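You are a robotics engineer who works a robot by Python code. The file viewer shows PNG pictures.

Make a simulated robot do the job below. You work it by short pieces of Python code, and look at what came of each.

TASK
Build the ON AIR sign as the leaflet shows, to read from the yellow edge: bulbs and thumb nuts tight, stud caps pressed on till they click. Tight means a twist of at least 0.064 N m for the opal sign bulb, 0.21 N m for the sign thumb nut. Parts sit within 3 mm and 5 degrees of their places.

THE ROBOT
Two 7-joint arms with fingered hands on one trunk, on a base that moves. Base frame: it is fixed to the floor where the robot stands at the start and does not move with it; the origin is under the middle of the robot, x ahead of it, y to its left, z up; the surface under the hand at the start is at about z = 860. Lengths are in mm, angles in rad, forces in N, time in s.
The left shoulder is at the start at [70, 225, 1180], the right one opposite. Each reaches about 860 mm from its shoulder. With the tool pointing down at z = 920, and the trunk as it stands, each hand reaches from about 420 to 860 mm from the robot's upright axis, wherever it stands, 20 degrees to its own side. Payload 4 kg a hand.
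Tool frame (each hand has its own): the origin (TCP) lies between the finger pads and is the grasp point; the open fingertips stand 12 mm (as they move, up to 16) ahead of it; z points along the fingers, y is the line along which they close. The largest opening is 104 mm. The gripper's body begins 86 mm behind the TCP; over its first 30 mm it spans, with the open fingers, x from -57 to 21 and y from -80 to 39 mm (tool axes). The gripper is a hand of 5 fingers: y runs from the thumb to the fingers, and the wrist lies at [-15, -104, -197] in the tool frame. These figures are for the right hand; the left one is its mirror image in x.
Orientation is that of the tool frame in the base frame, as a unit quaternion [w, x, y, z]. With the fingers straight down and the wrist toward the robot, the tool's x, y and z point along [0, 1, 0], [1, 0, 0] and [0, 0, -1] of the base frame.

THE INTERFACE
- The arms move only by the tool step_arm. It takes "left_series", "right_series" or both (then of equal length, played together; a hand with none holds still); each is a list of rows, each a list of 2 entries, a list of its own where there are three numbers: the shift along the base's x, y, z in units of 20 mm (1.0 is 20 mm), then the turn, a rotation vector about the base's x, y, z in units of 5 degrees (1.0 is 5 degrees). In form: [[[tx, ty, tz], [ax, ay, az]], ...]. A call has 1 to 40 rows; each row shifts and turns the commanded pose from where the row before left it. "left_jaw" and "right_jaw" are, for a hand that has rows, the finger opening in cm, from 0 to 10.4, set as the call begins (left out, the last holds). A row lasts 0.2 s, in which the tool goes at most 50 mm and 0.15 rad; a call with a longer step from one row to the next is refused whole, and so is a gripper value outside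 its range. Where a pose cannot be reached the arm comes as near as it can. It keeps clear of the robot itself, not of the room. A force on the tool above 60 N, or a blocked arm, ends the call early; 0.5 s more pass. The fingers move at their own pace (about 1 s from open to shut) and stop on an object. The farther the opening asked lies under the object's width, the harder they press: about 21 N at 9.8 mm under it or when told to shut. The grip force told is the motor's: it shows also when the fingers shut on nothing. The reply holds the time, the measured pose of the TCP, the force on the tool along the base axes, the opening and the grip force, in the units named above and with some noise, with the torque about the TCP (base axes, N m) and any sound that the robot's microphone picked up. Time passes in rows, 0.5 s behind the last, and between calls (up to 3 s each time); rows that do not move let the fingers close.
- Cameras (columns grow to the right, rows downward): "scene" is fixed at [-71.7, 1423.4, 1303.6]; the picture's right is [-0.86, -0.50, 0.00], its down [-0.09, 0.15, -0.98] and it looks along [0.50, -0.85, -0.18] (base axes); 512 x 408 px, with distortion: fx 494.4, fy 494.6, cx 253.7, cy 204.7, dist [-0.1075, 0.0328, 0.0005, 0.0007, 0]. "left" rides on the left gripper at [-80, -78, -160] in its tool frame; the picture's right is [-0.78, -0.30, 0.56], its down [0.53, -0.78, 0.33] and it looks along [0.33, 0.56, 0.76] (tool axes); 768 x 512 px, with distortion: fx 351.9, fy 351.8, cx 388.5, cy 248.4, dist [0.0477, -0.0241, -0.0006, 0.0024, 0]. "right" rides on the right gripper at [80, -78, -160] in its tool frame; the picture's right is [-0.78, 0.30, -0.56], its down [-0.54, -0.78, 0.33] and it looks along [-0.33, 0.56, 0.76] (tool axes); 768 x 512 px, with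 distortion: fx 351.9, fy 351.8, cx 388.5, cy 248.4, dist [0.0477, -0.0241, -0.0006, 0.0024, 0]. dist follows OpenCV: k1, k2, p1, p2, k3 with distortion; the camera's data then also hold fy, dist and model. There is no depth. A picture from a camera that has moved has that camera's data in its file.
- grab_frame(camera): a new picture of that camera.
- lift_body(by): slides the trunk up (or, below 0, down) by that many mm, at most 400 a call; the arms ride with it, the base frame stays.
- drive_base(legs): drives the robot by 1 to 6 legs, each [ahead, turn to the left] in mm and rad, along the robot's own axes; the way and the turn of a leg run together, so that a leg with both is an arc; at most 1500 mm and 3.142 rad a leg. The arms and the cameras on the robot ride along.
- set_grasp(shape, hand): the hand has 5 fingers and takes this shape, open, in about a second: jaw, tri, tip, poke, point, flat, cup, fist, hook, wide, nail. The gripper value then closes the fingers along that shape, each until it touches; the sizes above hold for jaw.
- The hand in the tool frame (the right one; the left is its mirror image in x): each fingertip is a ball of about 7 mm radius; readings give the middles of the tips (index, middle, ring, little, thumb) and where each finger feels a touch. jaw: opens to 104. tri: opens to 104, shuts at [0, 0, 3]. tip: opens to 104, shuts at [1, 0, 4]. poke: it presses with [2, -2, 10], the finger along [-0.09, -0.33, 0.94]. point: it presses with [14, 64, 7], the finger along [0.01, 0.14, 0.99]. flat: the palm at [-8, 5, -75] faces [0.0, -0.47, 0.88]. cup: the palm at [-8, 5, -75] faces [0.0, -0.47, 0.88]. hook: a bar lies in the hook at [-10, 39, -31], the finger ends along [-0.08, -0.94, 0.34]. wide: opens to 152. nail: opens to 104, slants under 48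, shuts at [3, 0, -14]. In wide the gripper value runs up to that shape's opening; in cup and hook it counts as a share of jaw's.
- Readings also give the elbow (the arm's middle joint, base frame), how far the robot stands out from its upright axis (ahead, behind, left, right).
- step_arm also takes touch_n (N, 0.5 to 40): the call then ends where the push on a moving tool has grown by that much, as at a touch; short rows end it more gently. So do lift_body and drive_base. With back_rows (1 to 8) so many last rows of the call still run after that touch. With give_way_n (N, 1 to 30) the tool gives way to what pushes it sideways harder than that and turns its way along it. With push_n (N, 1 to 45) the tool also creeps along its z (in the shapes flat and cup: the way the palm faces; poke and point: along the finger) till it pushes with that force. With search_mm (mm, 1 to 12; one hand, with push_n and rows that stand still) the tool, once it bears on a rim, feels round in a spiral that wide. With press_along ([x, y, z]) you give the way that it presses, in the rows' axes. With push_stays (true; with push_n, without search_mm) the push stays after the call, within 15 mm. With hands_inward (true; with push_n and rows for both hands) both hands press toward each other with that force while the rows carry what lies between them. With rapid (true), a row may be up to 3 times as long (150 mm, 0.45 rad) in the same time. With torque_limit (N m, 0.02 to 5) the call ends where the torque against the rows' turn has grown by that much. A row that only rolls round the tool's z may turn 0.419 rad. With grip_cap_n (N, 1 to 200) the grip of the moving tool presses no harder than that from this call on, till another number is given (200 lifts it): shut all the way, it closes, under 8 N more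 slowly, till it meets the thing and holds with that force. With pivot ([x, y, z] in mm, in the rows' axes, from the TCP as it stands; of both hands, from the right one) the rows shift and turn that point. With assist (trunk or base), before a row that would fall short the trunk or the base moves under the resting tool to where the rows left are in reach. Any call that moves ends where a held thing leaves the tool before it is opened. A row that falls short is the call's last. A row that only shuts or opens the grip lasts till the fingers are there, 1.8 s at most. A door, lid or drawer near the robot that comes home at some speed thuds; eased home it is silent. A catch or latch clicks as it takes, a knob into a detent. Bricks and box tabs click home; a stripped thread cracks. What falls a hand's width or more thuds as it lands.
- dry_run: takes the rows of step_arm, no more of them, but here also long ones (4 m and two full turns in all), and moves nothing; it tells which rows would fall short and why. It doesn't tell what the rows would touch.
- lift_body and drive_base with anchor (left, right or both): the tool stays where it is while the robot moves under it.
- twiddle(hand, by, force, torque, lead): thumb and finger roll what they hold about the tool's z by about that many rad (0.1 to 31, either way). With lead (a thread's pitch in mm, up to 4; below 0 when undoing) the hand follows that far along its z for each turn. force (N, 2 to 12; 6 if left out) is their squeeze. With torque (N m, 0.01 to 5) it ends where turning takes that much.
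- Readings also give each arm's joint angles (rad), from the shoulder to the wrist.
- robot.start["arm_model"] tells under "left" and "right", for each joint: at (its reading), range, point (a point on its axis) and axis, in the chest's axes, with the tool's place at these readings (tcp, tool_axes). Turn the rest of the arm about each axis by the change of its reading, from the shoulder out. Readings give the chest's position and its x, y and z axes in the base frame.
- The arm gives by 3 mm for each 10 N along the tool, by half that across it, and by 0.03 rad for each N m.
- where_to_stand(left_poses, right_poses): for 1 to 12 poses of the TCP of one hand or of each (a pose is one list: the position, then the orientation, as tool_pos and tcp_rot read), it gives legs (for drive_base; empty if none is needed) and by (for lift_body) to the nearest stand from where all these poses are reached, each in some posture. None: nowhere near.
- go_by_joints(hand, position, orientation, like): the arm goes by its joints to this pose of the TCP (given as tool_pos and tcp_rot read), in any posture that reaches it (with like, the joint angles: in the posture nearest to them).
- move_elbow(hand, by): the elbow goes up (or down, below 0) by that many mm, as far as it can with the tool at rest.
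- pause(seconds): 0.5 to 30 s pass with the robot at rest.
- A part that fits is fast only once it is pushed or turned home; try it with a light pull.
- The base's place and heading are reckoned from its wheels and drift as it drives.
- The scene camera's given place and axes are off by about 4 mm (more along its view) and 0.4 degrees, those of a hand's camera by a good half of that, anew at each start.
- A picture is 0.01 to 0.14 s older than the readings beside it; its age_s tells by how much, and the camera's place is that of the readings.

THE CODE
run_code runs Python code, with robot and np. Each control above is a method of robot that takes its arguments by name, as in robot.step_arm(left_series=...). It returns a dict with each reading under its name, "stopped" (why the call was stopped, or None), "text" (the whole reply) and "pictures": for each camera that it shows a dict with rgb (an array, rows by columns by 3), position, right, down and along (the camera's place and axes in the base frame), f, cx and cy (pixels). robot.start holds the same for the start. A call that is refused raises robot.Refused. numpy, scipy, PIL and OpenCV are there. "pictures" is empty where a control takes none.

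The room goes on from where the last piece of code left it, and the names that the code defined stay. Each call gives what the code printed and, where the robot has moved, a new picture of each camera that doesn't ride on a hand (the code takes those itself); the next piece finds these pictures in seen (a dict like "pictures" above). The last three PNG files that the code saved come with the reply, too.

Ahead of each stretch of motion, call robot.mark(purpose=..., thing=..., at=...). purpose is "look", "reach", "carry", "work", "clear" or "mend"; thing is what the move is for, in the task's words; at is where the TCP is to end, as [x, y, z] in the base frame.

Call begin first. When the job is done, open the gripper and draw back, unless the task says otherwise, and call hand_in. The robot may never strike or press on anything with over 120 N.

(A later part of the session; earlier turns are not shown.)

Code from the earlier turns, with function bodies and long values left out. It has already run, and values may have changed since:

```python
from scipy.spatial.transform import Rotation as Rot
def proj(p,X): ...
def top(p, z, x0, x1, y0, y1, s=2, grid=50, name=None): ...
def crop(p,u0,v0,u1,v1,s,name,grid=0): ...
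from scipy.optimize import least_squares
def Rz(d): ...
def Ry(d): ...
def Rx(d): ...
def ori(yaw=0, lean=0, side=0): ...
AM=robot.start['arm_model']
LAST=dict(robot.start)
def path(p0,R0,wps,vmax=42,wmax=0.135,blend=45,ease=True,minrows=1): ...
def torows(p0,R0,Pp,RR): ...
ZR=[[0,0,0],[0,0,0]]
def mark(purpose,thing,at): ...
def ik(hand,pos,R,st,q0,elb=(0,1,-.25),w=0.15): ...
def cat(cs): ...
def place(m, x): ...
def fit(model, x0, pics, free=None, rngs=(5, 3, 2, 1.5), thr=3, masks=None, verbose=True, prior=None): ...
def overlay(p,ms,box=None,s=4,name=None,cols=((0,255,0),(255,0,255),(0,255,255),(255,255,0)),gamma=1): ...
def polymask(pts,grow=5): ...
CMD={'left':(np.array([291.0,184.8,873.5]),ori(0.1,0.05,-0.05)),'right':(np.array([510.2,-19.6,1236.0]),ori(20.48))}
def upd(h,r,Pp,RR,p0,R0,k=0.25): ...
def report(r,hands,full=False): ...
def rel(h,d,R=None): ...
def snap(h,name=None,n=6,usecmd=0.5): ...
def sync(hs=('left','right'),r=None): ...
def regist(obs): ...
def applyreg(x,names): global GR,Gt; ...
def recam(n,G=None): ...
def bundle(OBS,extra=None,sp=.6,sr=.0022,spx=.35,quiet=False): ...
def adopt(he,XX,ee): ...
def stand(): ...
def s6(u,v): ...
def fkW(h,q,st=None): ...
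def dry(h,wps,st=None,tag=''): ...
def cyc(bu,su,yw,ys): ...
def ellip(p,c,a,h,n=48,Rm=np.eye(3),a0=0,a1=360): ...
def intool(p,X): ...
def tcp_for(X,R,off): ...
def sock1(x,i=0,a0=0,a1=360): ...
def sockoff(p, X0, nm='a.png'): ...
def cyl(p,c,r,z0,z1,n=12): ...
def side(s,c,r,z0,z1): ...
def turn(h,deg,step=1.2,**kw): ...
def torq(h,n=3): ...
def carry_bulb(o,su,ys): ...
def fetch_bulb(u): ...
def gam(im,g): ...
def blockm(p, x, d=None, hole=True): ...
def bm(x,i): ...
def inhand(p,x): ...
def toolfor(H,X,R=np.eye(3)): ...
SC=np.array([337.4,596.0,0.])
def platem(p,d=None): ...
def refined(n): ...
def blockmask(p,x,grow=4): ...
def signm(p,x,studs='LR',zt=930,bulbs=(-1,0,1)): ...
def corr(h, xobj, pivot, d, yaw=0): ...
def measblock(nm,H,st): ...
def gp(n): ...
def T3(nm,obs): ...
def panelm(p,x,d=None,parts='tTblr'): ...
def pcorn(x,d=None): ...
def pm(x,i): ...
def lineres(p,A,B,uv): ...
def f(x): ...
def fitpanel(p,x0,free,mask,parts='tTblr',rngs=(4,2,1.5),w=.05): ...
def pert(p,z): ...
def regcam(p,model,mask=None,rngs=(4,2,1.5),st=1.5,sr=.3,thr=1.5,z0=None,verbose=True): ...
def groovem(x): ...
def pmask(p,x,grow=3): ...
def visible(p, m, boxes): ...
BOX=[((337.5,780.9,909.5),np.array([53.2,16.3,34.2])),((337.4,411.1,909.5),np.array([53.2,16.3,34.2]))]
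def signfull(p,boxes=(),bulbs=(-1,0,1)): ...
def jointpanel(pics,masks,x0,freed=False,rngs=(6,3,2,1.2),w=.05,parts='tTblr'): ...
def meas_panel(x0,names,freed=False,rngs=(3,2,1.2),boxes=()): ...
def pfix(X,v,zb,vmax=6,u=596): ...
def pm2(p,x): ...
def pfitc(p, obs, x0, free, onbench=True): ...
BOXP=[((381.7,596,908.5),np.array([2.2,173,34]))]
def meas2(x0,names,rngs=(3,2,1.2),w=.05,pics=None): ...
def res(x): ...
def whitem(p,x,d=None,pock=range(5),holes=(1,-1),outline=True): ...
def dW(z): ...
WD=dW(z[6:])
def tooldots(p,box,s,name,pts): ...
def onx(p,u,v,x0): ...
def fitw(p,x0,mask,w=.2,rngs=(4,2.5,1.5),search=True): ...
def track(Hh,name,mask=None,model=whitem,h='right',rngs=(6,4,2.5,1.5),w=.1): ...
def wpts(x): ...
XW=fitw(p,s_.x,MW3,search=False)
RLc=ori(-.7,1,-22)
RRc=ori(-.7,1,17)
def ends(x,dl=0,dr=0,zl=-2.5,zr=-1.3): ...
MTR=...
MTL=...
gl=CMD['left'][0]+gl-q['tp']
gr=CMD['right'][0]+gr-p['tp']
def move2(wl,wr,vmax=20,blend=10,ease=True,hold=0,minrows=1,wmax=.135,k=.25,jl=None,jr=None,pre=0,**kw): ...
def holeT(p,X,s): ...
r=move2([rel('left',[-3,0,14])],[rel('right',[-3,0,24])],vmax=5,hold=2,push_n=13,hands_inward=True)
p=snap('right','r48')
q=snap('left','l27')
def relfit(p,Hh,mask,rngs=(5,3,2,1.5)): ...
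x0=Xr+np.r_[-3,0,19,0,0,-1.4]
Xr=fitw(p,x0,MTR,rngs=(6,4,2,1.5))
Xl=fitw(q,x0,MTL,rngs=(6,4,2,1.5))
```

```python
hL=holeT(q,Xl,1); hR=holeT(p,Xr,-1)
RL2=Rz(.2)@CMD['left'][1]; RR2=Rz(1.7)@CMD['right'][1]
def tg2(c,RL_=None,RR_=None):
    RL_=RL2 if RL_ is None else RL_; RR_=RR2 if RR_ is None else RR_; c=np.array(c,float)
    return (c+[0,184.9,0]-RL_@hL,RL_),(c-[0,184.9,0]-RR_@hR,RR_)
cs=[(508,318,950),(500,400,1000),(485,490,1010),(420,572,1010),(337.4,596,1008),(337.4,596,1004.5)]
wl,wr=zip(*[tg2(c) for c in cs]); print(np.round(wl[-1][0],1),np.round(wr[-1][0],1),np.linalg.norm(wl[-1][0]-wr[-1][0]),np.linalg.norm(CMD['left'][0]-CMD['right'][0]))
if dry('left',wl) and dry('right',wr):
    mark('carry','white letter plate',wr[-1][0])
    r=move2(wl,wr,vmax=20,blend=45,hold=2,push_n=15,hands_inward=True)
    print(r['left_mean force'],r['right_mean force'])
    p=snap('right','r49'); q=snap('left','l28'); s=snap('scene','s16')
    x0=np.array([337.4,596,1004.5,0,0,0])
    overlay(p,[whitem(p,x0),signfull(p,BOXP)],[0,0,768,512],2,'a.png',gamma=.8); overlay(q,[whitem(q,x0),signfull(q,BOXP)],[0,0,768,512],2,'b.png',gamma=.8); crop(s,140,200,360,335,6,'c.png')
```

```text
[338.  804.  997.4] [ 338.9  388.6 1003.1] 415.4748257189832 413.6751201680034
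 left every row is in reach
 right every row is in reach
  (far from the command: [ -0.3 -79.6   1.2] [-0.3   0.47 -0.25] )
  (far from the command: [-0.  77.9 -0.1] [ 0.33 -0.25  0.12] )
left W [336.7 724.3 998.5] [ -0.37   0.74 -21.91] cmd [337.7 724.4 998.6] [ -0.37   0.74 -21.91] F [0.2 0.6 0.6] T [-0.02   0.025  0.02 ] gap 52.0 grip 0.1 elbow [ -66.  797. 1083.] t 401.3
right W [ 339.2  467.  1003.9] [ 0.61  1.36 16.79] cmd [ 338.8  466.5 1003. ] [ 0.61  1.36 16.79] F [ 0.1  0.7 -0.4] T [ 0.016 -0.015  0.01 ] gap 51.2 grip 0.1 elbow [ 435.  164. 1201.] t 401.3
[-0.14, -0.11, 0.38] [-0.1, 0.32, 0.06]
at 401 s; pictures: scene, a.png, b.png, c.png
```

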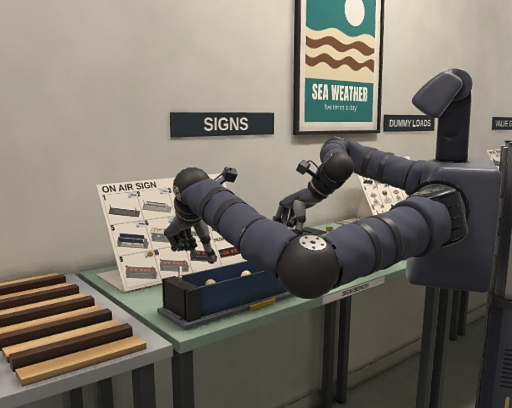

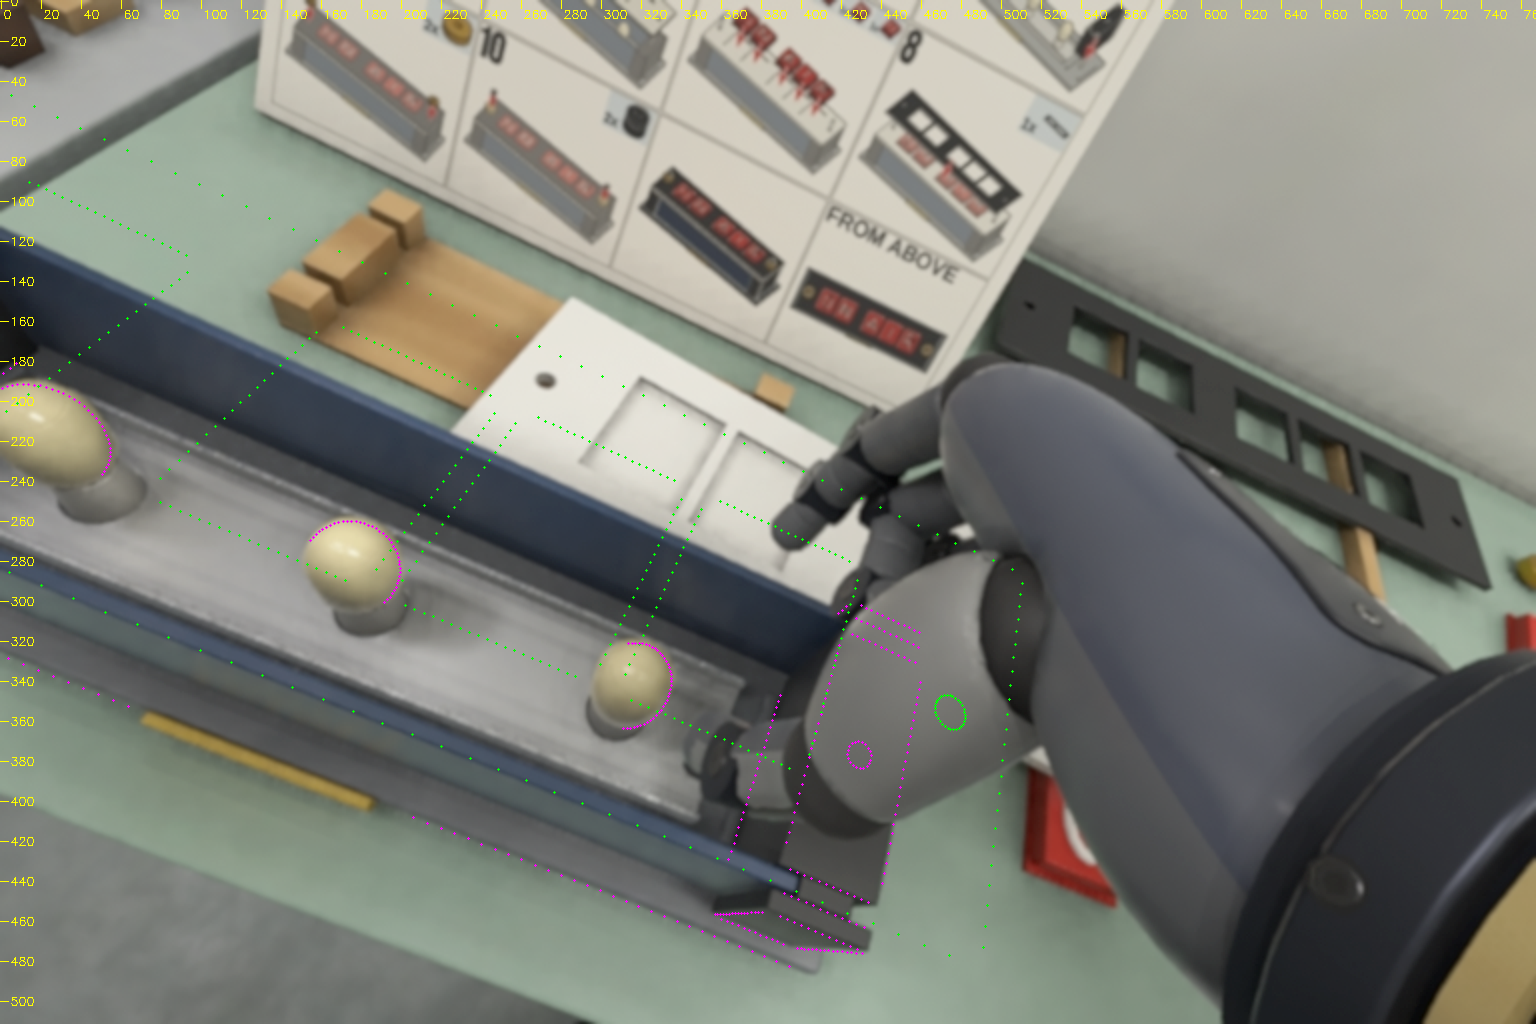

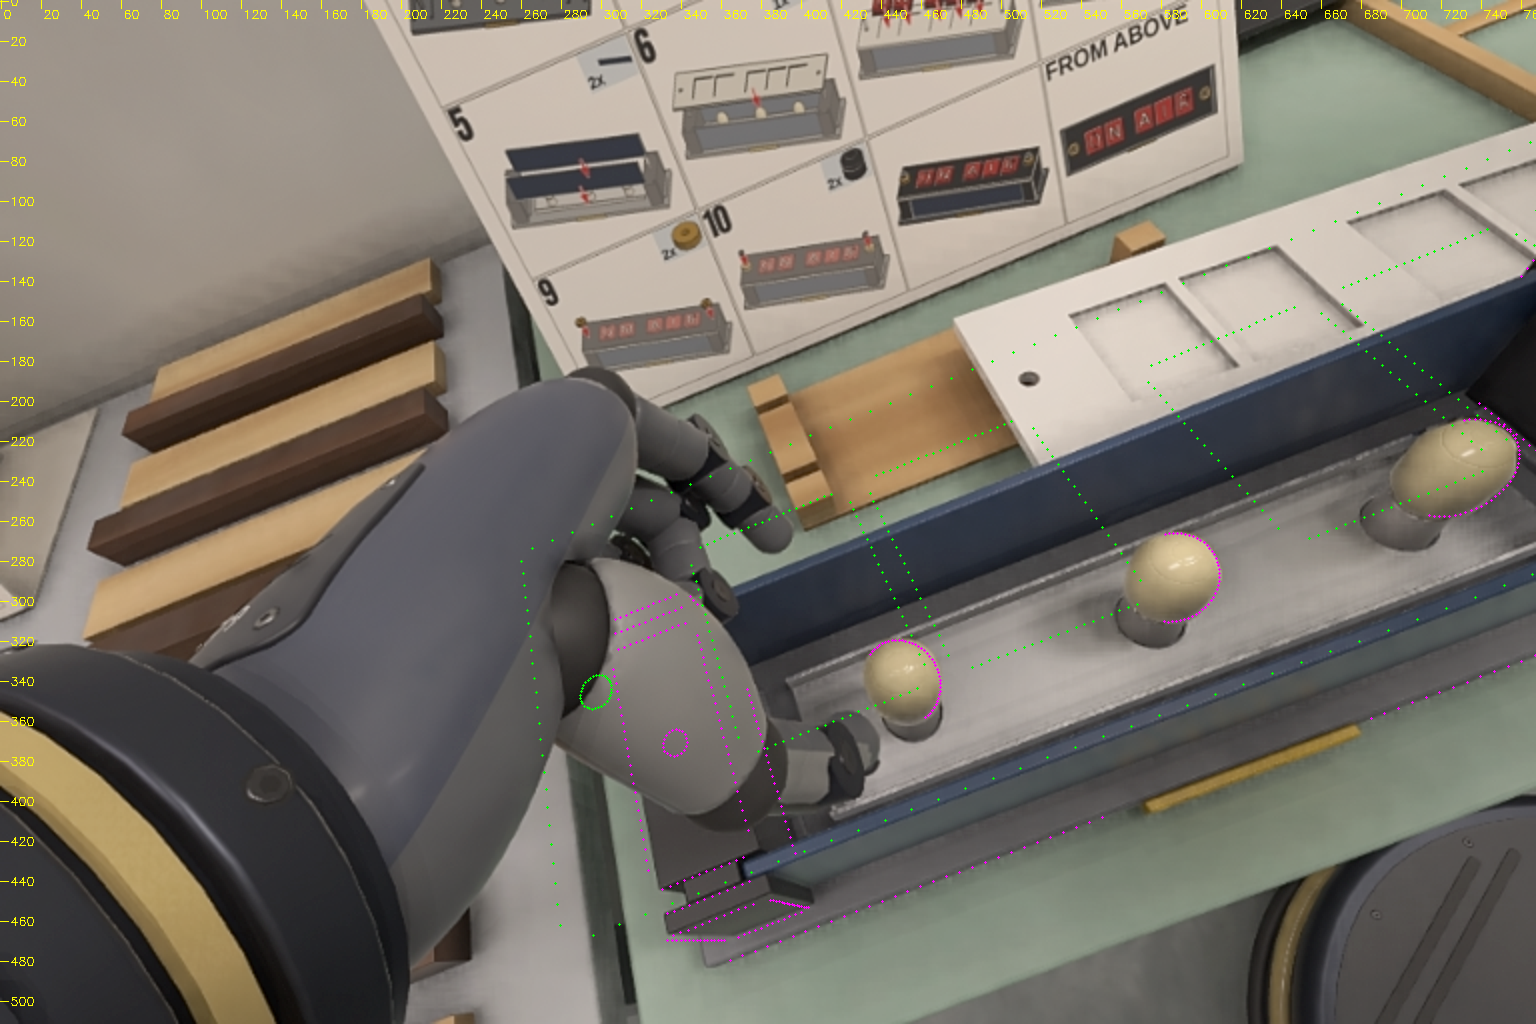

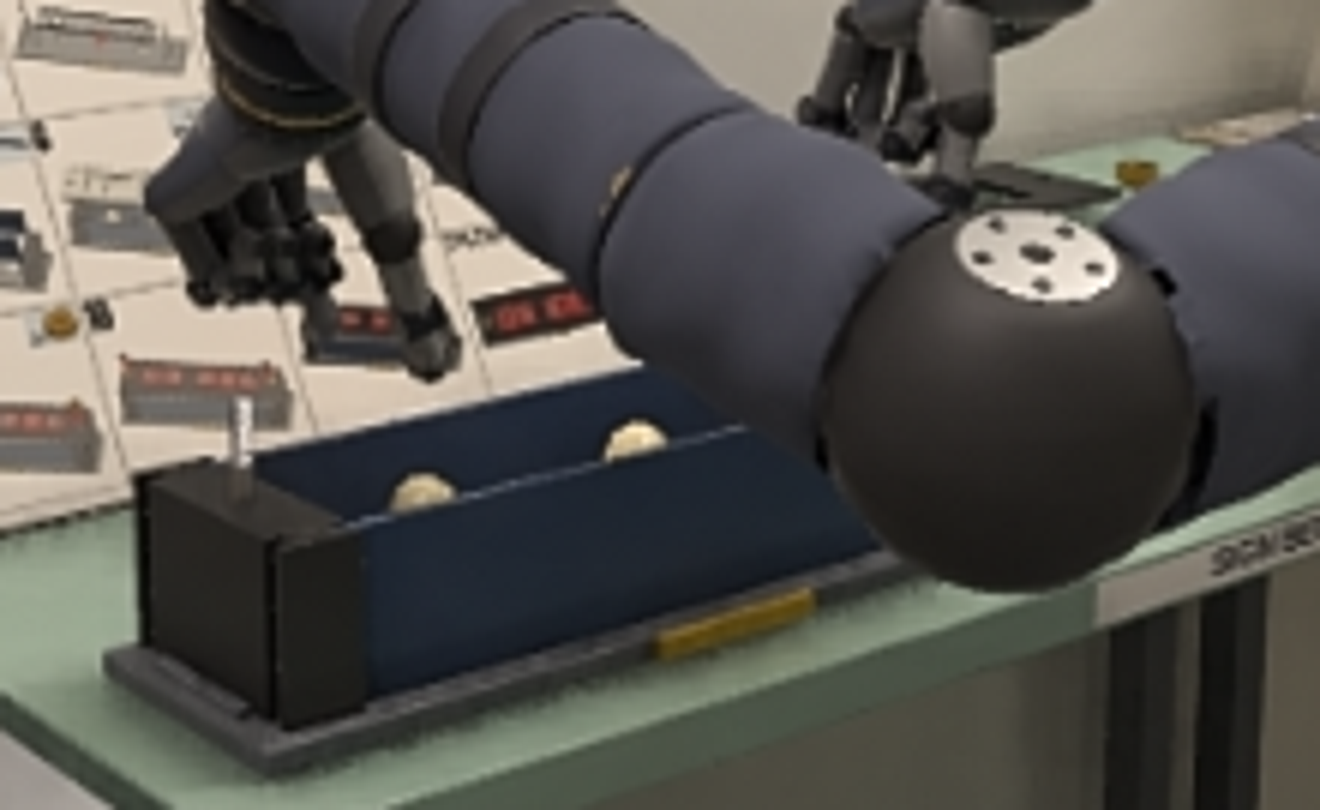

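```python
print(r['text'][-300:])
PL0=(np.array([521.3,520.5,901.]),Rz(-.2)@RL2); PR0=(np.array([515.7,106.9,895.8]),Rz(-1.7)@RR2)
n=max(len(path(*PL0,wl,20,.135,45,True,1)[0]),len(path(*PR0,wr,20,.135,45,True,1)[0]))
A=path(*PL0,wl,20,.135,45,True,n)[0];B=path(*PR0,wr,20,.135,45,True,n)[0]
for a,b in zip(A,B): print(np.round((a+b)/2,0),np.round(a-b,1))
obs=[(p,0,286.5,148),(p,4,273,190),(q,0,477,159.5),(q,4,514.7,189.5)]
def pk(x,k,a,b): 
    P_=np.array([[a*WD['ph'],WD['o'][k]+b*WD['pw'],0]]); return place((P_,P_),x)[0][0]
def res(x):
    o=[proj(pp,wpts(x)[i])[0]-[u,v] for pp,i,u,v in obs]
    o+=[proj(q,pk(x,2,1,1))[0]-[673.5,111],proj(q,pk(x,2,1,-1))[0]-[724,95],proj(q,pk(x,1,1,-1))[0]-[638.5,123.5],proj(q,pk(x,1,-1,-1))[0]-[681,162.5],proj(p,pk(x,0,1,1))[0]-[319.5,188]]
    return np.concatenate(o)
s_=least_squares(res,[470,370,890,0,0,2.5]); print(np.round(s_.x,2),np.round(s_.fun,1)); print(np.round(wpts(s_.x),1))
```

```text
urn about the tool's z of: [4.363, -1.745]
trunk travel left (down, up): [-617.0, 323.0]
robot x, y, heading: [51.0, 233.0, 0.129]
stands out: [623.0, 270.0, 582.0, 349.0]
chest position: [49.5, 232.4, 1118.2]
chest axes: [[0.9916, 0.1291, -0.0001], [-0.1291, 0.9916, -0.0002], [0.0001, 0.0002, 1.0]]
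[517. 314. 905.] [  4.5 414.    4.8]
[514. 316. 919.] [  2.1 414.7   3.9]
[511. 323. 935.] [  0.3 418.    1.7]
[508. 334. 950.] [ -0.9 419.7  -0.2]
[506. 348. 963.] [ -1.4 420.6  -1.7]
[505. 364. 973.] [ -1.4 420.7  -2.6]
[503. 380. 982.] [ -1.5 420.6  -3.2]
[501. 397. 989.] [ -1.6 420.5  -3.8]
[498. 415. 995.] [ -1.6 420.3  -4.4]
[495. 434. 999.] [ -1.6 420.   -4.9]
[ 492.  452. 1001.] [ -1.8 419.7  -5.3]
[ 487.  470. 1003.] [ -2.1 419.2  -5.4]
[ 481.  488. 1004.] [ -2.4 418.7  -5.5]
[ 472.  505. 1005.] [ -2.5 418.3  -5.6]
[ 462.  521. 1006.] [ -2.6 417.8  -5.7]
[ 450.  536. 1006.] [ -2.5 417.4  -5.7]
[ 438.  550. 1006.] [ -2.4 417.   -5.7]
[ 423.  562. 1006.] [ -2.3 416.5  -5.7]
[ 408.  572. 1005.] [ -2.2 416.1  -5.7]
[ 390.  581. 1005.] [ -1.9 415.8  -5.7]
[ 373.  586. 1004.] [ -1.6 415.6  -5.7]
[ 354.  592. 1004.] [ -1.3 415.5  -5.7]
[ 342.  595. 1003.] [ -1.  415.5  -5.7]
[ 338.  596. 1000.] [ -0.9 415.4  -5.7]
[445.84 401.68 888.81  -3.86   0.35   2.21] [-0.5  1.2 -0.5  0.8 -1.  -1.4 -1.2 -1.  -0.3  0.2 -0.4 -0.  -0.  -1.   1.1  0.7  0.3  0.7]
[[513.1 599.3 896.3]
 [405.9 606.5 896.9]
 [378.6 204.1 881.3]
 [485.8 196.8 880.7]
 [458.3 586.  896. ]
 [433.3 217.3 881.7]]
at 401 s; pictures: none, as the robot has not moved
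```

```python
XW=s_.x.copy()
for uv in [(352,398),(372,408),(400,412),(425,418),(460,404),(490,388),(517,373),(560,452),(610,505)]:
    print(uv,np.round(onx(p,*uv,0),0),np.round(onx(p,*uv,-8),0))
mp=polymask(proj(p,wpts(XW)[:4]) if 0 else [(225,215),(287,145),(430,220),(410,300)],3)
x=fit(lambda x,i:visible((p,q)[i],cat([place(platem((p,q)[i]),np.r_[SC+[x[0],x[1],0],x[2]])]+[ellip((p,q)[i],SC+Rz(x[2])@[0,k*104.9,914.5]+[x[0],x[1],0],14.1,23,40,a0=-70,a1=130) for k in(-1,0,1)]),BOX+BOXP),[0,0,0],[p,q],masks=[MTR|mp,MTL],rngs=(3,2,1.5),thr=1.5)
overlay(p,[signfull(p,BOXP)],[300,380,520,500],6,'a.png',gamma=.6); overlay(q,[signfull(q,BOXP)],[280,380,480,500],6,'b.png',gamma=.6)
top(q,885,380,640,250,760,2.6,50,'c.png');
```

```text
(352, 398) [  0. -46.   1.] [ -8. -42.  17.]
(372, 408) [  0. -50. -20.] [ -8. -47.  -6.]
(400, 412) [  0. -51. -40.] [ -8. -48. -28.]
(425, 418) [  0. -53. -55.] [ -8. -50. -45.]
(460, 404) [  0. -48. -70.] [ -8. -45. -62.]
(490, 388) [  0. -43. -81.] [ -8. -40. -74.]
(517, 373) [  0. -39. -90.] [ -8. -36. -84.]
(560, 452) [   0.  -58. -103.] [ -8. -56. -98.]
(610, 505) [  -0.  -66. -113.] [  -8.  -64. -109.]
Traceback (most recent call last):
  File "code134", line 5, in <module>
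    x=fit(lambda x,i:visible((p,q)[i],cat([place(platem((p,q)[i]),np.r_[SC+[x[0],x[1],0],x[2]])]+[ellip((p,q)[i],SC+Rz(x[2])@[0,k*104.9,914.5]+[x[0],x[1],0],14.1,23,40,a0=-70,a1=130) for k in(-1,0,1)]),BOX+BOXP),[0,0,0],[p,q],masks=[MTR|mp,MTL],rngs=(3,2,1.5),thr=1.5)
  File "code15", line 54, in fit
    s=least_squares(res,x[free],loss='cauchy',f_scale=max(.35,rng/5)); x[free]=s.x
  File "code15", line 51, in res
    uv,n=normals(p,model(xx,i));e,ok=E[i];o.append(np.nan_to_num(((uv-e)*n).sum(1)[ok]))
                                                                   ~~^~
ValueError: operands could not be broadcast together with shapes (181,2) (180,2)
at 401 s; pictures: none, as the robot has not moved
```

```python
BOXP2=BOXP+[((293.1,596,908.5),np.array([2.2,173,34]))]
p2=regcam(p,signfull(p,BOXP2),MTR|mp,rngs=(3,1.5,1.2)); q2=regcam(q,signfull(q,BOXP2),MTL,rngs=(3,1.5,1.2))
overlay(p2,[signfull(p2,BOXP2)],[300,380,520,500],6,'a.png',gamma=.6); overlay(q2,[signfull(q2,BOXP2)],[280,380,480,500],6,'b.png',gamma=.6)
top(q2,892,380,640,250,760,2.6,50,'c.png');
```

```text
regcam [-2.41 -0.19 -0.47 -0.1  -0.33  0.21] n 221 of 598 med 0.26
regcam [-1.24  1.29  2.1  -0.03 -0.05  0.09] n 225 of 598 med 0.27
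at 401 s; pictures: a.png, b.png, c.png
```

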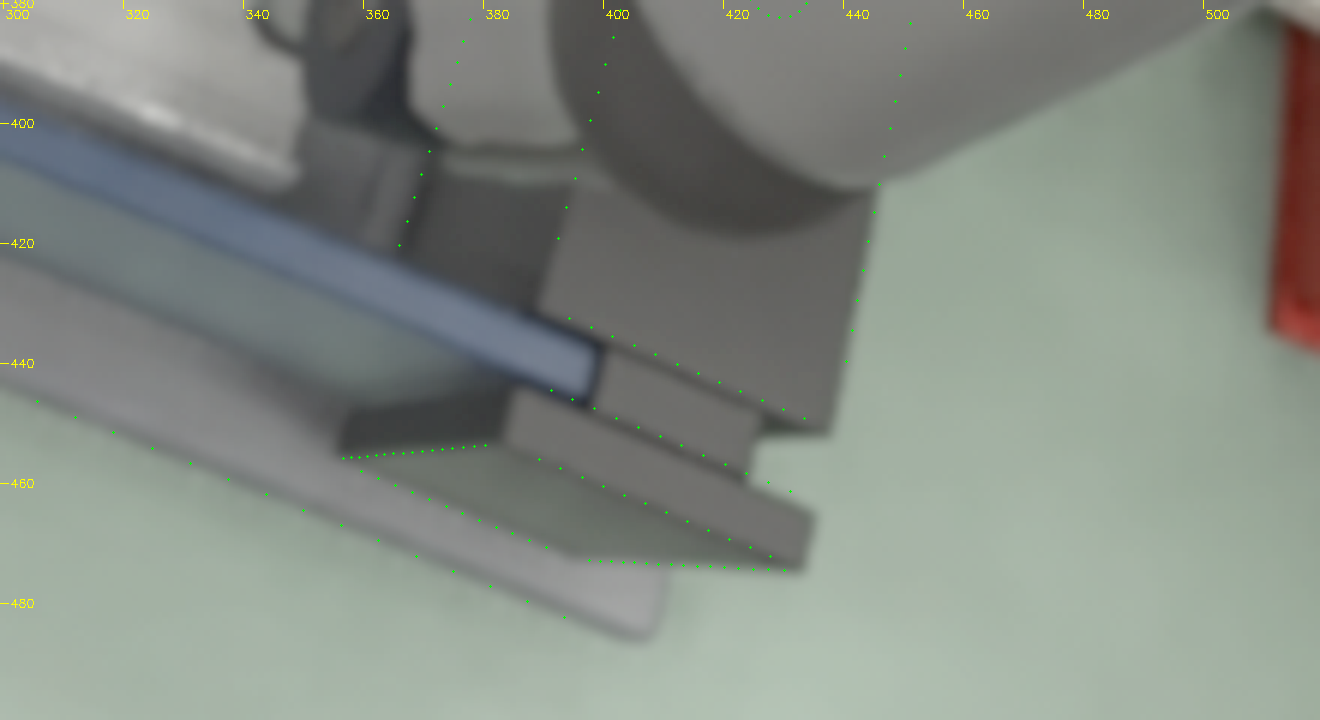

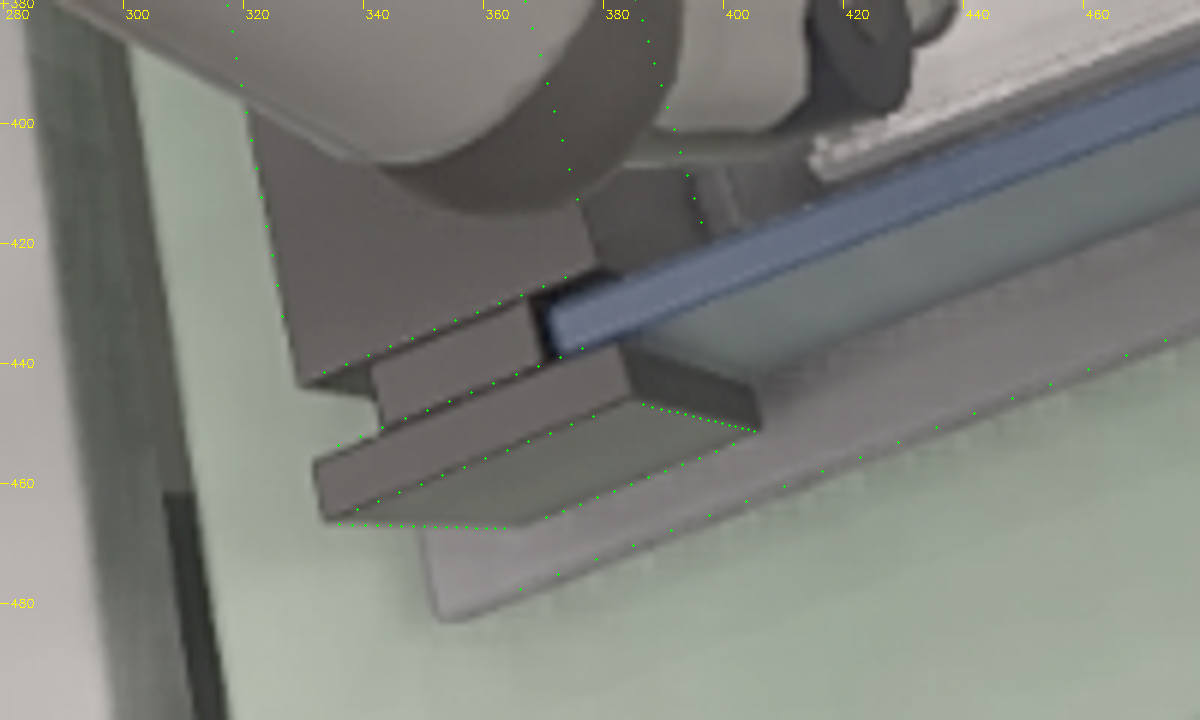

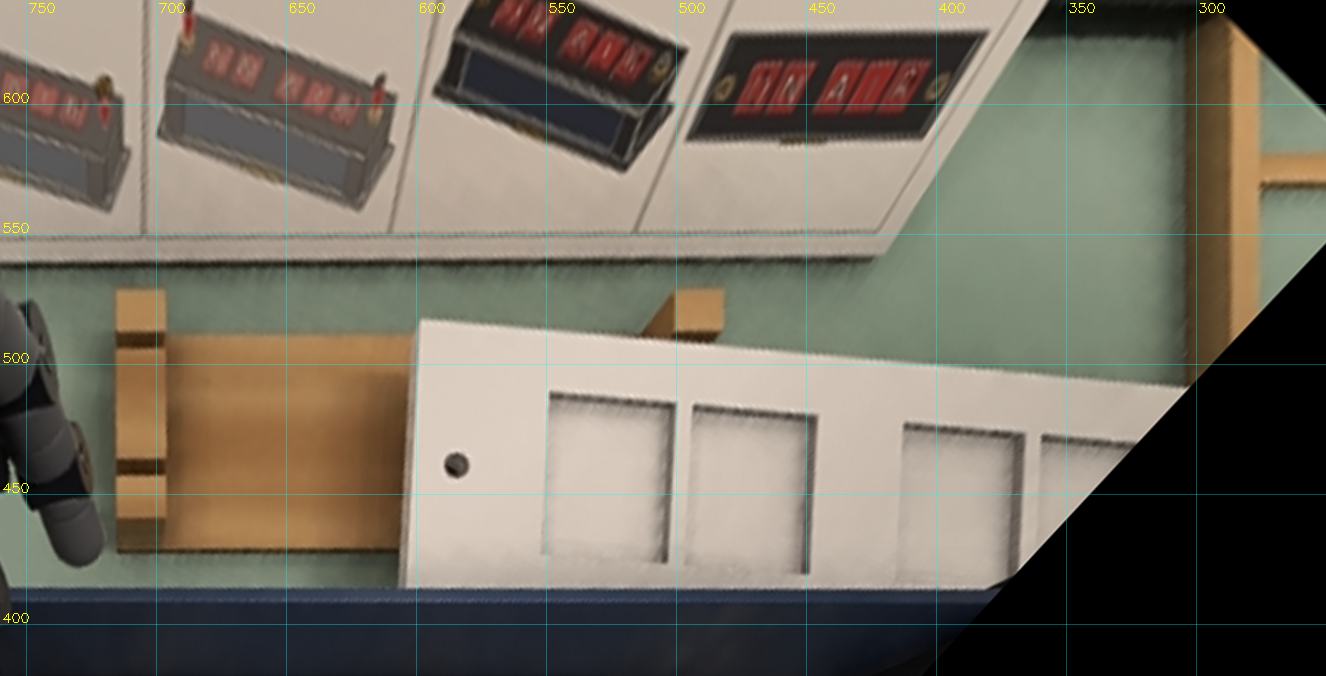

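```python
def Rx6(x): return Rz(x[3])@Ry(x[4])@Rx(x[5])
def rigid(x0,xs,hands,vmax=12,wmax=.02,blend=40,ease=True,minrows=1):
    # x0: plate pose now; hands: {h:(p,R)} now; gives each hand's rows from one plate path
    R0=Rx6(x0); c0=np.array(x0[:3],float)
    Pp,RR=path(c0,R0,[(x[:3],Rx6(x)) for x in xs],vmax,wmax,blend,ease,minrows); out={}
    for h,(p_,R_) in hands.items():
        o=R0.T@(p_-c0); out[h]=(np.array([c+R@o for c,R in zip(Pp,RR)]),np.array([R@R0.T@R_ for R in RR]))
    return out
RLc=ori(-3.9,1,-20); RRc=ori(-3.6,1,18)
gl,gr=ends(XW,zr=-2.3); print(gl,gr)
xs=[[455,408,915,-3,0,1.5],[468,450,965,-1.5,0,.5],[455,520,1006,0,0,0],[400,585,1008,0,0,0],[337.4,596,1004,0,0,0],[337.4,596,952,0,0,0]]
o=rigid(XW,xs,{'left':(gl,RLc),'right':(gr,RRc)},vmax=20)
st0=stand(); st=(st0[0],st0[1],st0[2],1262)
print(len(o['left'][0]))
dry('left',[(CMD['left'][0],CMD['left'][1]),((450,640,990),RLc),(gl,RLc)]+list(zip(*o['left'])),st)
dry('right',[(CMD['right'][0],CMD['right'][1]),((410,320,1000),RRc),(gr+[0,-16,35],RRc),(gr,RRc)]+list(zip(*o['right'])),st)
```

```text
[460.63482765 611.34529283 889.99621823] [432.27199563 192.80654604 874.09695168]
20
 left every row is in reach
 right right: row 3, 4, 5, 6, 7 (row 3: joint 4, 5 at its end ; short by 64.0 mm and 0.0 rad; another posture of the arm reaches the last pose
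at 401 s; pictures: scene
```

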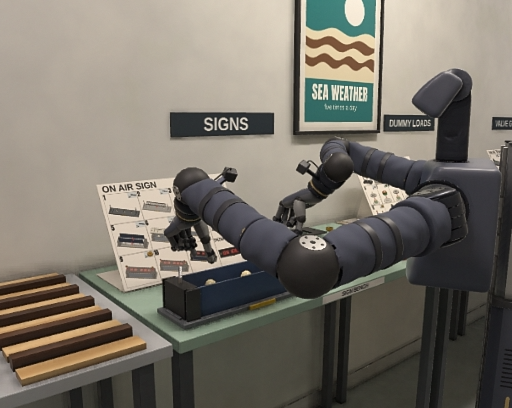

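```python
print(np.round(AM['right']['range'],2), robot.start.get('chest position'), LAST['right_joint angles'], LAST['left_joint angles'])
for zc in (1262,1330,1380):
  for sd in (18,8):
    RRc=ori(-3.6,1,sd); gl,gr=ends(XW,zr=-2.3); st=(st0[0],st0[1],st0[2],zc)
    o=rigid(XW,xs,{'left':(gl,RLc),'right':(gr,RRc)},vmax=20)
    if sd==18: dry('left',[(CMD['left'][0],CMD['left'][1]),((450,640,990),RLc),(gl,RLc)]+list(zip(*o['left'])),st,f'{zc}')
    dry('right',[(CMD['right'][0],CMD['right'][1]),((440,330,990),RRc),(gr+[0,-16,25],RRc),(gr,RRc)]+list(zip(*o['right'])),st,f'{zc} {sd}')
    qq,e,pts=ik('right',gr,RRc,st,np.array(LAST['right_joint angles'])); print('   ik',np.round(qq,2),round(e,1),np.round(np.linalg.norm(pts[5]-pts[1])))
```

```text
[[-1.15  2.97]
 [-0.4   2.57]
 [-2.57  2.57]
 [ 0.03  2.51]
 [-2.86  2.86]
 [-2.01  2.01]
 [-3.    3.  ]] [0.7, 0.7, 1180.8] [1.819, 0.253, -1.552, 2.136, -1.99, 1.803, -0.745] [1.3, 1.082, -1.031, 1.637, 1.777, -1.196, 0.129]
1262 left every row is in reach
1262 18 right right: row 3, 4, 5, 6, 7 (row 3: joint 5 at its end ; short by 68.0 mm and 0.0 rad; another posture of the arm reaches the last pose
   ik [-0.21  0.96 -0.32  2.32 -2.86  1.21 -1.67] 23.1 294.0
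1262 8 right right: row 4 (row 4: joint 3, 5 at its end ; short by 20.0 mm and 0.017 rad; another posture of the arm reaches the last pose
   ik [ 1.68  0.88 -2.57  2.33 -2.86  1.31 -0.6 ] 2.5 289.0
1330 left every row is in reach
1330 18 right right: row 3, 4, 5, 6, 7, 8, 9, 10 (row 3: joint 3, 5 at its end ; short by 113.0 mm and 0.017 rad; another posture of the arm reaches the last pose
   ik [ 1.55  0.78 -2.57  2.14 -2.86  1.16 -0.44] 39.5 342.0
1330 8 right right: row 3, 4, 5, 6 (row 3: joint 3, 5 at its end ; short by 44.0 mm and 0.0 rad; another posture of the arm reaches the last pose
   ik [ 1.51  0.73 -2.57  2.14 -2.86  1.26 -0.49] 14.3 342.0
1380 left every row is in reach
1380 18 right right: row 3, 4, 5, 6, 7, 8, 9, 10, 11 (row 3: joint 3, 5 at its end ; short by 142.0 mm and 0.0 rad; another posture of the arm reaches the last pose
   ik [ 1.42  0.66 -2.57  1.99 -2.86  1.15 -0.36] 46.5 383.0
1380 8 right right: row 3, 4, 5, 6, 7, 8 (row 3: joint 3, 5 at its end ; short by 66.0 mm and 0.0 rad; another posture of the arm reaches the last pose
   ik [ 1.4   0.63 -2.57  1.99 -2.86  1.23 -0.43] 20.5 383.0
at 401 s; pictures: scene
```

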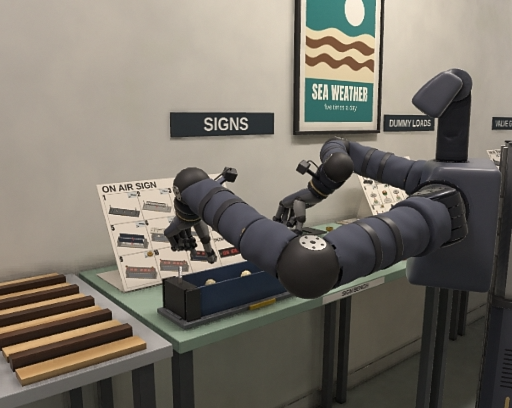

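```python
lo,hi=np.array(AM['right']['range']).T
def margins(h,poses,st,q0):
    q_=np.array(q0,float); out=[]
    for P_,R_ in poses:
        q_,e,pts=ik(h,P_,R_,st,q_); out.append((e,np.minimum(q_-lo,hi-q_),np.linalg.norm(pts[5]-pts[1])))
    m=np.array([o[1] for o in out]); return round(max(o[0] for o in out),1),np.round(m.min(0),2),np.round([min(o[2] for o in out),max(o[2] for o in out)])
for back in (0,50,90):
  for zc in (1122,1170,1215):
    for sd in (15,7):
        RRc=ori(-3.6,1,sd); gl,gr=ends(XW,zr=-2.3); a=np.radians(st0[2]); st=(st0[0]-back*np.cos(a),st0[1]-back*np.sin(a),st0[2],zc)
        o=rigid(XW,xs,{'left':(gl,RLc),'right':(gr,RRc)},vmax=45)
        pr=[(CMD['right'][0],CMD['right'][1]),((450,330,990),RRc),(gr+[0,-16,25],RRc),(gr,RRc)]+list(zip(*o['right']))
        print(back,zc,sd,margins('right',pr,st,LAST['right_joint angles']),margins('left',list(zip(*o['left'])),st,LAST['left_joint angles'])[::2] if sd==15 else '')
```

```text
0 1122 15 (np.float64(27.6), array([1.19, 0.63, 0.64, 0.  , 0.41, 0.  , 1.62]), array([237., 344.])) (np.float64(0.0), array([500., 555.]))
0 1122 7 (np.float64(20.9), array([1.25, 0.63, 0.8 , 0.  , 0.45, 0.  , 1.56]), array([237., 344.])) 
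0 1170 15 (np.float64(18.4), array([1.47, 0.63, 0.67, 0.  , 0.12, 0.  , 1.6 ]), array([237., 339.])) (np.float64(0.0), array([507., 553.]))
0 1170 7 (np.float64(12.9), array([1.38, 0.63, 0.88, 0.  , 0.13, 0.  , 1.56]), array([237., 339.])) 
0 1215 15 (np.float64(6.0), array([1.38, 0.64, 0.44, 0.  , 0.  , 0.  , 1.62]), array([237., 340.])) (np.float64(0.0), array([517., 554.]))
0 1215 7 (np.float64(0.0), array([1.52, 0.64, 0.91, 0.01, 0.  , 0.  , 1.57]), array([240., 340.])) 
50 1122 15 (np.float64(0.0), array([1.45, 0.65, 1.21, 0.04, 0.31, 0.  , 1.53]), array([248., 381.])) (np.float64(0.0), array([550., 603.]))
50 1122 7 (np.float64(0.0), array([1.36, 0.65, 1.1 , 0.07, 0.34, 0.  , 1.48]), array([258., 381.])) 
50 1170 15 (np.float64(0.0), array([1.61, 0.64, 1.22, 0.08, 0.15, 0.  , 1.54]), array([260., 376.])) (np.float64(0.0), array([556., 601.]))
50 1170 7 (np.float64(0.0), array([1.5 , 0.64, 1.09, 0.11, 0.19, 0.  , 1.49]), array([268., 376.])) 
50 1215 15 (np.float64(0.0), array([1.61, 0.65, 1.24, 0.14, 0.03, 0.01, 1.56]), array([278., 377.])) (np.float64(0.0), array([566., 602.]))
50 1215 7 (np.float64(0.0), array([1.66, 0.65, 1.1 , 0.16, 0.07, 0.  , 1.5 ]), array([284., 377.])) 
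90 1122 15 (np.float64(0.0), array([1.45, 0.65, 1.25, 0.17, 0.34, 0.06, 1.47]), array([287., 412.])) (np.float64(0.1), array([590., 641.]))
90 1122 7 (np.float64(0.0), array([1.44, 0.65, 1.21, 0.21, 0.36, 0.  , 1.42]), array([297., 412.])) 
90 1170 15 (np.float64(0.0), array([1.59, 0.65, 1.25, 0.21, 0.2 , 0.08, 1.49]), array([297., 408.])) (np.float64(0.0), array([596., 639.]))
90 1170 7 (np.float64(0.0), array([1.58, 0.65, 1.22, 0.24, 0.23, 0.  , 1.43]), array([306., 408.])) 
90 1215 15 (np.float64(0.0), array([1.72, 0.65, 1.24, 0.27, 0.09, 0.12, 1.51]), array([313., 408.])) (np.float64(0.0), array([604., 640.]))
90 1215 7 (np.float64(0.0), array([1.7 , 0.65, 1.24, 0.29, 0.12, 0.02, 1.44]), array([321., 408.]))
at 401 s; pictures: none, as the robot has not moved
```

```python
RRc=ori(-3.6,1,14); gl,gr=ends(XW,zr=-2.3); a=np.radians(st0[2]); back=60; st=(st0[0]-back*np.cos(a),st0[1]-back*np.sin(a),st0[2],1172)
o=rigid(XW,xs,{'left':(gl,RLc),'right':(gr,RRc)},vmax=20)
ok=dry('left',[((450,640,990),RLc),(gl,RLc)]+list(zip(*o['left'])),st) & dry('right',[((420,330,1000),RRc),(gr+[0,-16,25],RRc),(gr,RRc)]+list(zip(*o['right'])),st)
if ok:
    mark('mend','white letter plate',CMD['right'][0]+[-53,-28,50])
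    r=robot.lift_body(by=50); LAST.update(r)
    r=robot.drive_base(legs=[[-60,0]]); report(r,['left','right']); sync(r=r); print(stand())
    p=snap('right','r50'); q=snap('left','l29')
    overlay(p,[signfull(p,BOXP2),whitem(p,XW)],[0,0,768,512],2,'a.png',gamma=.8); overlay(q,[signfull(q,BOXP2),whitem(q,XW)],[0,0,768,512],2,'b.png',gamma=.8)
```

```text
left every row is in reach
 right every row is in reach
left W [ 279.9  694.  1051.6] [ -0.56   1.03 -21.97] cmd [337.7 724.4 998.6] [ -0.37   0.74 -21.91] F [-0.6 -0.6  0.8] T [ 0.018 -0.047 -0.01 ] gap 52.0 grip 0.1 elbow [-121.  771. 1135.] t 403.9
right W [ 282.   437.3 1055.5] [ 0.74  1.37 16.95] cmd [ 338.8  466.5 1003. ] [ 0.61  1.36 16.79] F [-0.6 -0.7 -0.4] T [-0.008 -0.035 -0.01 ] gap 51.6 grip 0.0 elbow [ 385.  135. 1253.] t 403.9
(np.float64(-92.18394609646923), np.float64(208.60195356966227), np.float64(27.993901997395767), np.float64(1170.5999999999997))
at 404 s; pictures: scene, a.png, b.png
```

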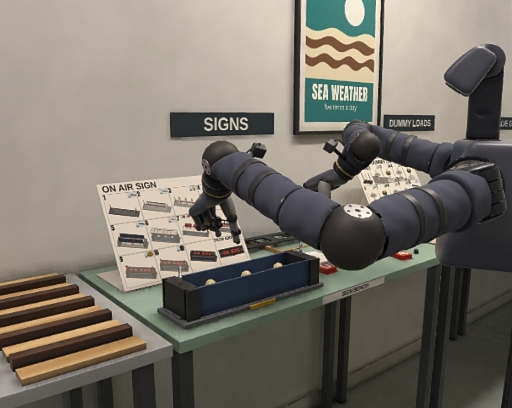

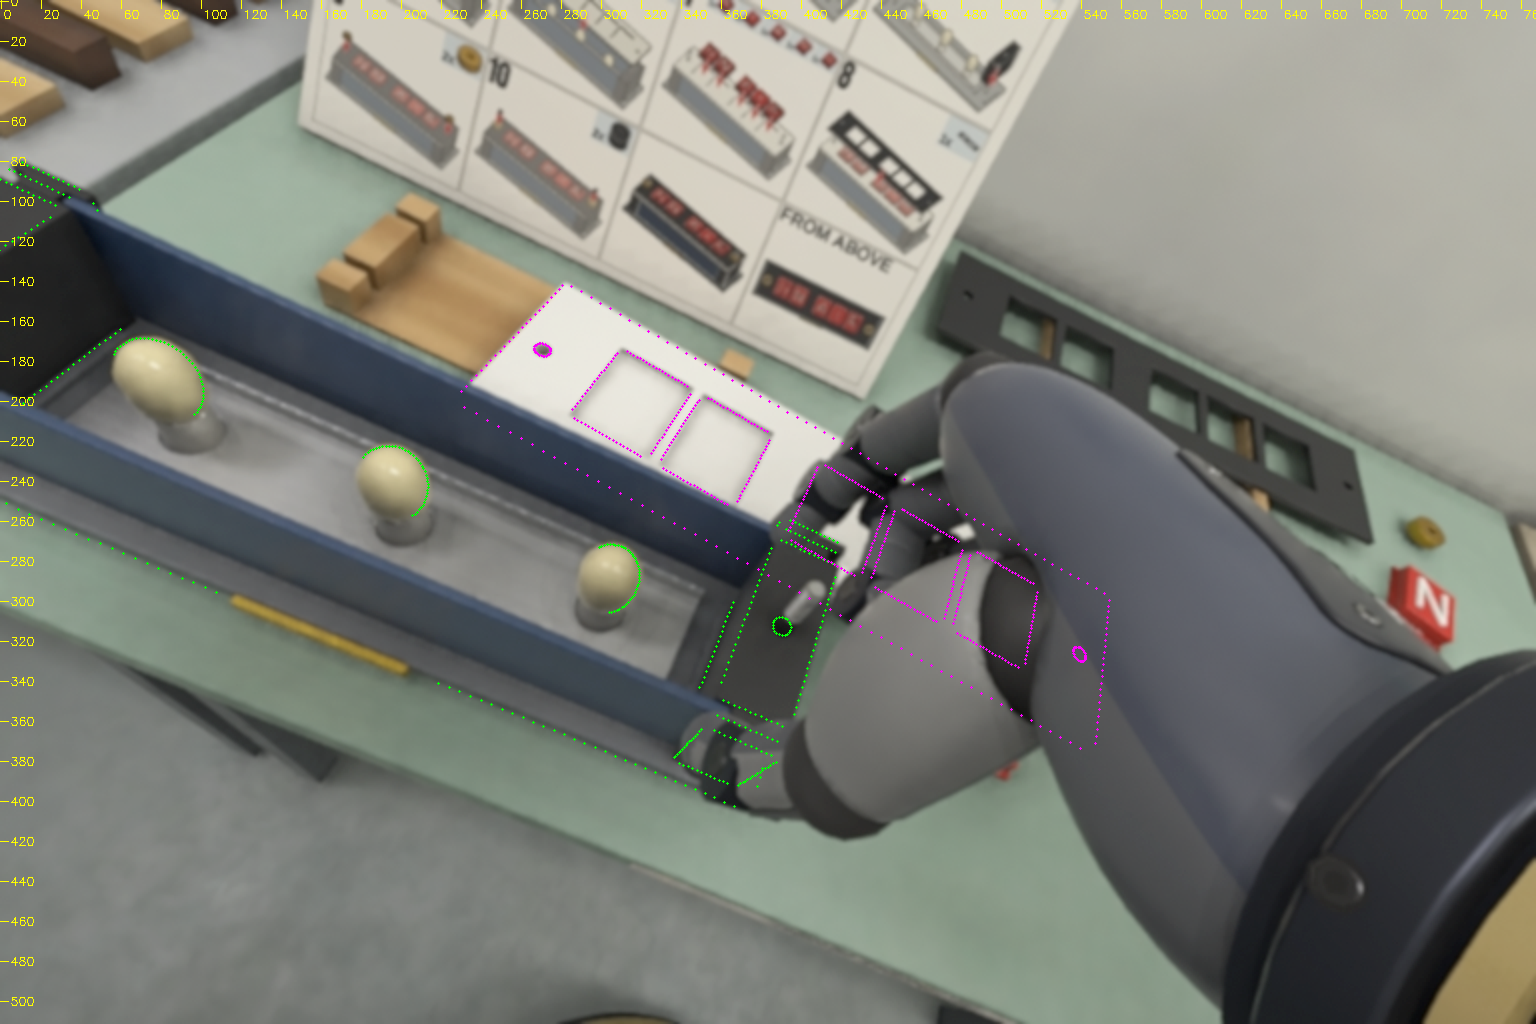

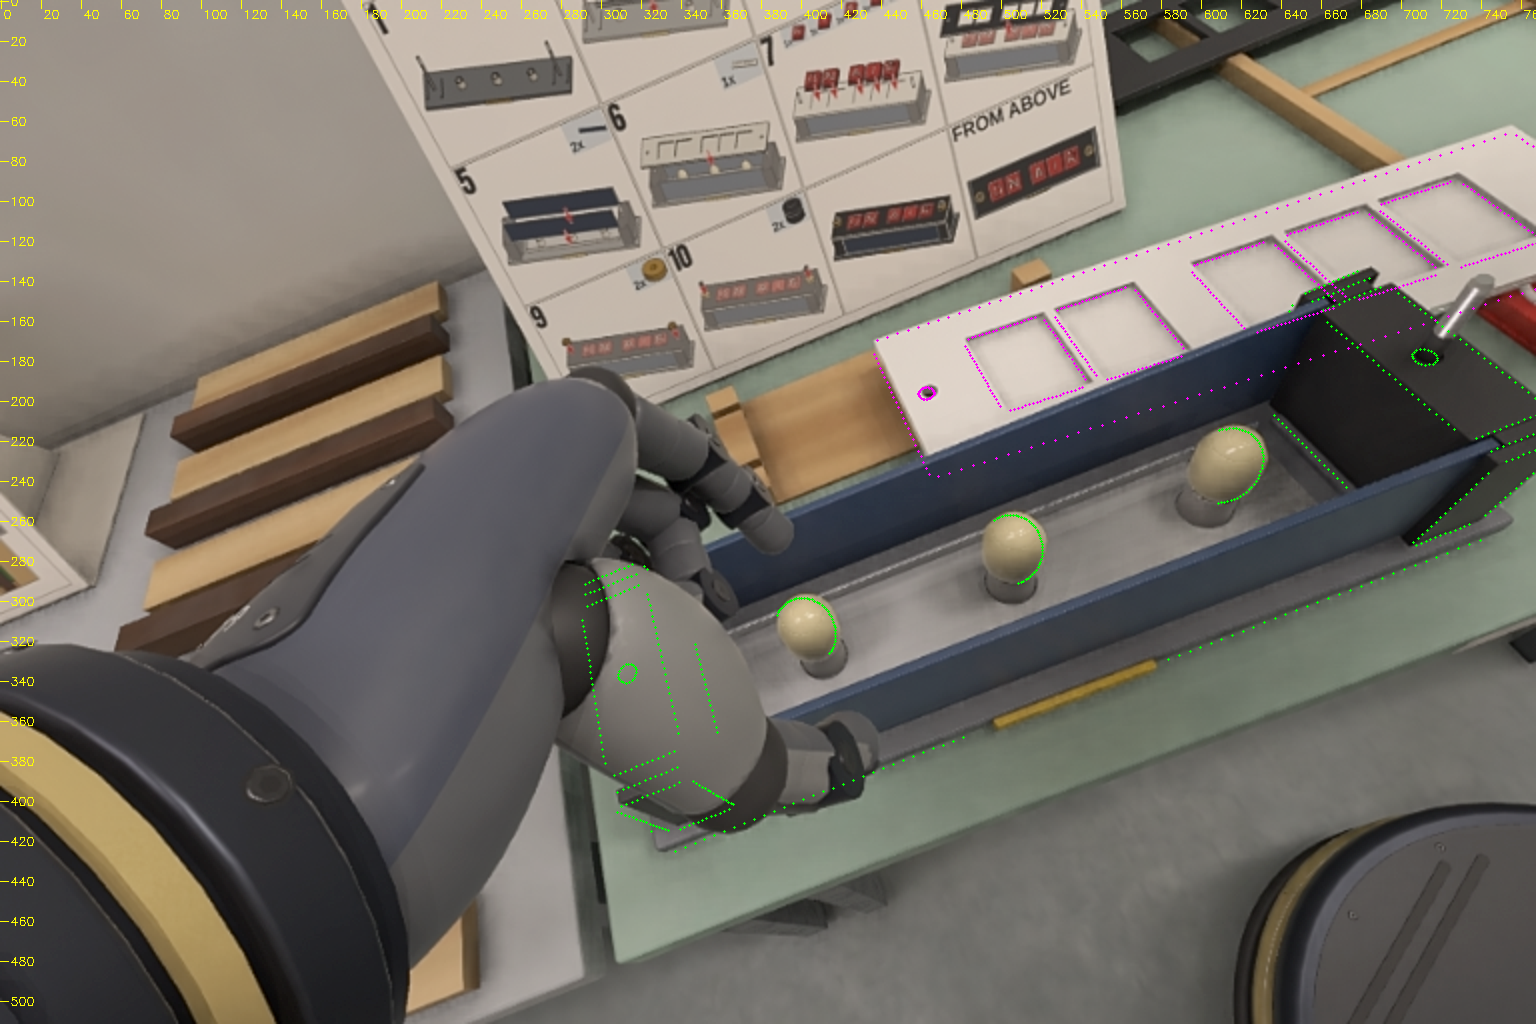

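```python
wl=[((445,645,1000),RLc),(gl+[0,14,32],RLc)]; wr=[((430,310,1000),RRc),(gr+[0,-14,32],RRc)]
if dry('left',wl) and dry('right',wr):
    mark('mend','white letter plate',wr[-1][0])
    r=move2(wl,wr,vmax=34,blend=35,hold=1)
    p=snap('right','r51'); q=snap('left','l30')
    Xr=fitw(p,XW,MTR); Xl=fitw(q,XW,MTL)
    _,gr=ends(Xr,zr=-2.3); gl,_=ends(Xl)
    gl=CMD['left'][0]+gl-q['tp']; gr=CMD['right'][0]+gr-p['tp']; print(np.round(gl,1),np.round(gr,1),LAST['right_joint angles'])
    overlay(p,[whitem(p,Xr)],[0,0,768,512],2,'a.png',gamma=.9); overlay(q,[whitem(q,Xl)],[0,0,768,512],2,'b.png',gamma=.9)
```

```text
left every row is in reach
 right every row is in reach
  (far from the command: [ 2.8  2.7 -1.5] [0.05 0.06 0.13] )
  (far from the command: [ 3.9  2.1 -1. ] [ 0.1  -0.37  0.04] )
left W [462.8 627.9 921. ] [ -3.75   0.93 -19.95] cmd [463.4 628.1 920.5] [ -3.75   0.93 -19.95] F [0.6 1.  0.4] T [-0.013  0.006 -0.02 ] gap 52.0 grip 0.0 elbow [  51.  704. 1087.] t 407.1
right W [436.2 181.2 905.5] [-3.47  1.37 14.12] cmd [436.1 181.1 905.2] [-3.47  1.37 14.12] F [-0.9  0.4 -1. ] T [-0.019 -0.007 -0.01 ] gap 51.6 grip 0.0 elbow [ 324. -177. 1168.] t 407.1
fit [448.82 401.55 890.51  -3.31  -0.78   2.22] n [307] med 0.15 sd [0.1  0.06 0.17 0.05 0.12 0.1 ]
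fit [447.73 401.27 889.29  -3.33  -0.52   2.  ] n [288] med 0.15 sd [0.09 0.08 0.15 0.05 0.15 0.08]
[461.3 611.2 889.2] [437.6 192.7 875.5] [1.6, 1.271, -1.939, 2.395, -2.548, 1.283, -1.159]
at 407 s; pictures: scene, a.png, b.png
```

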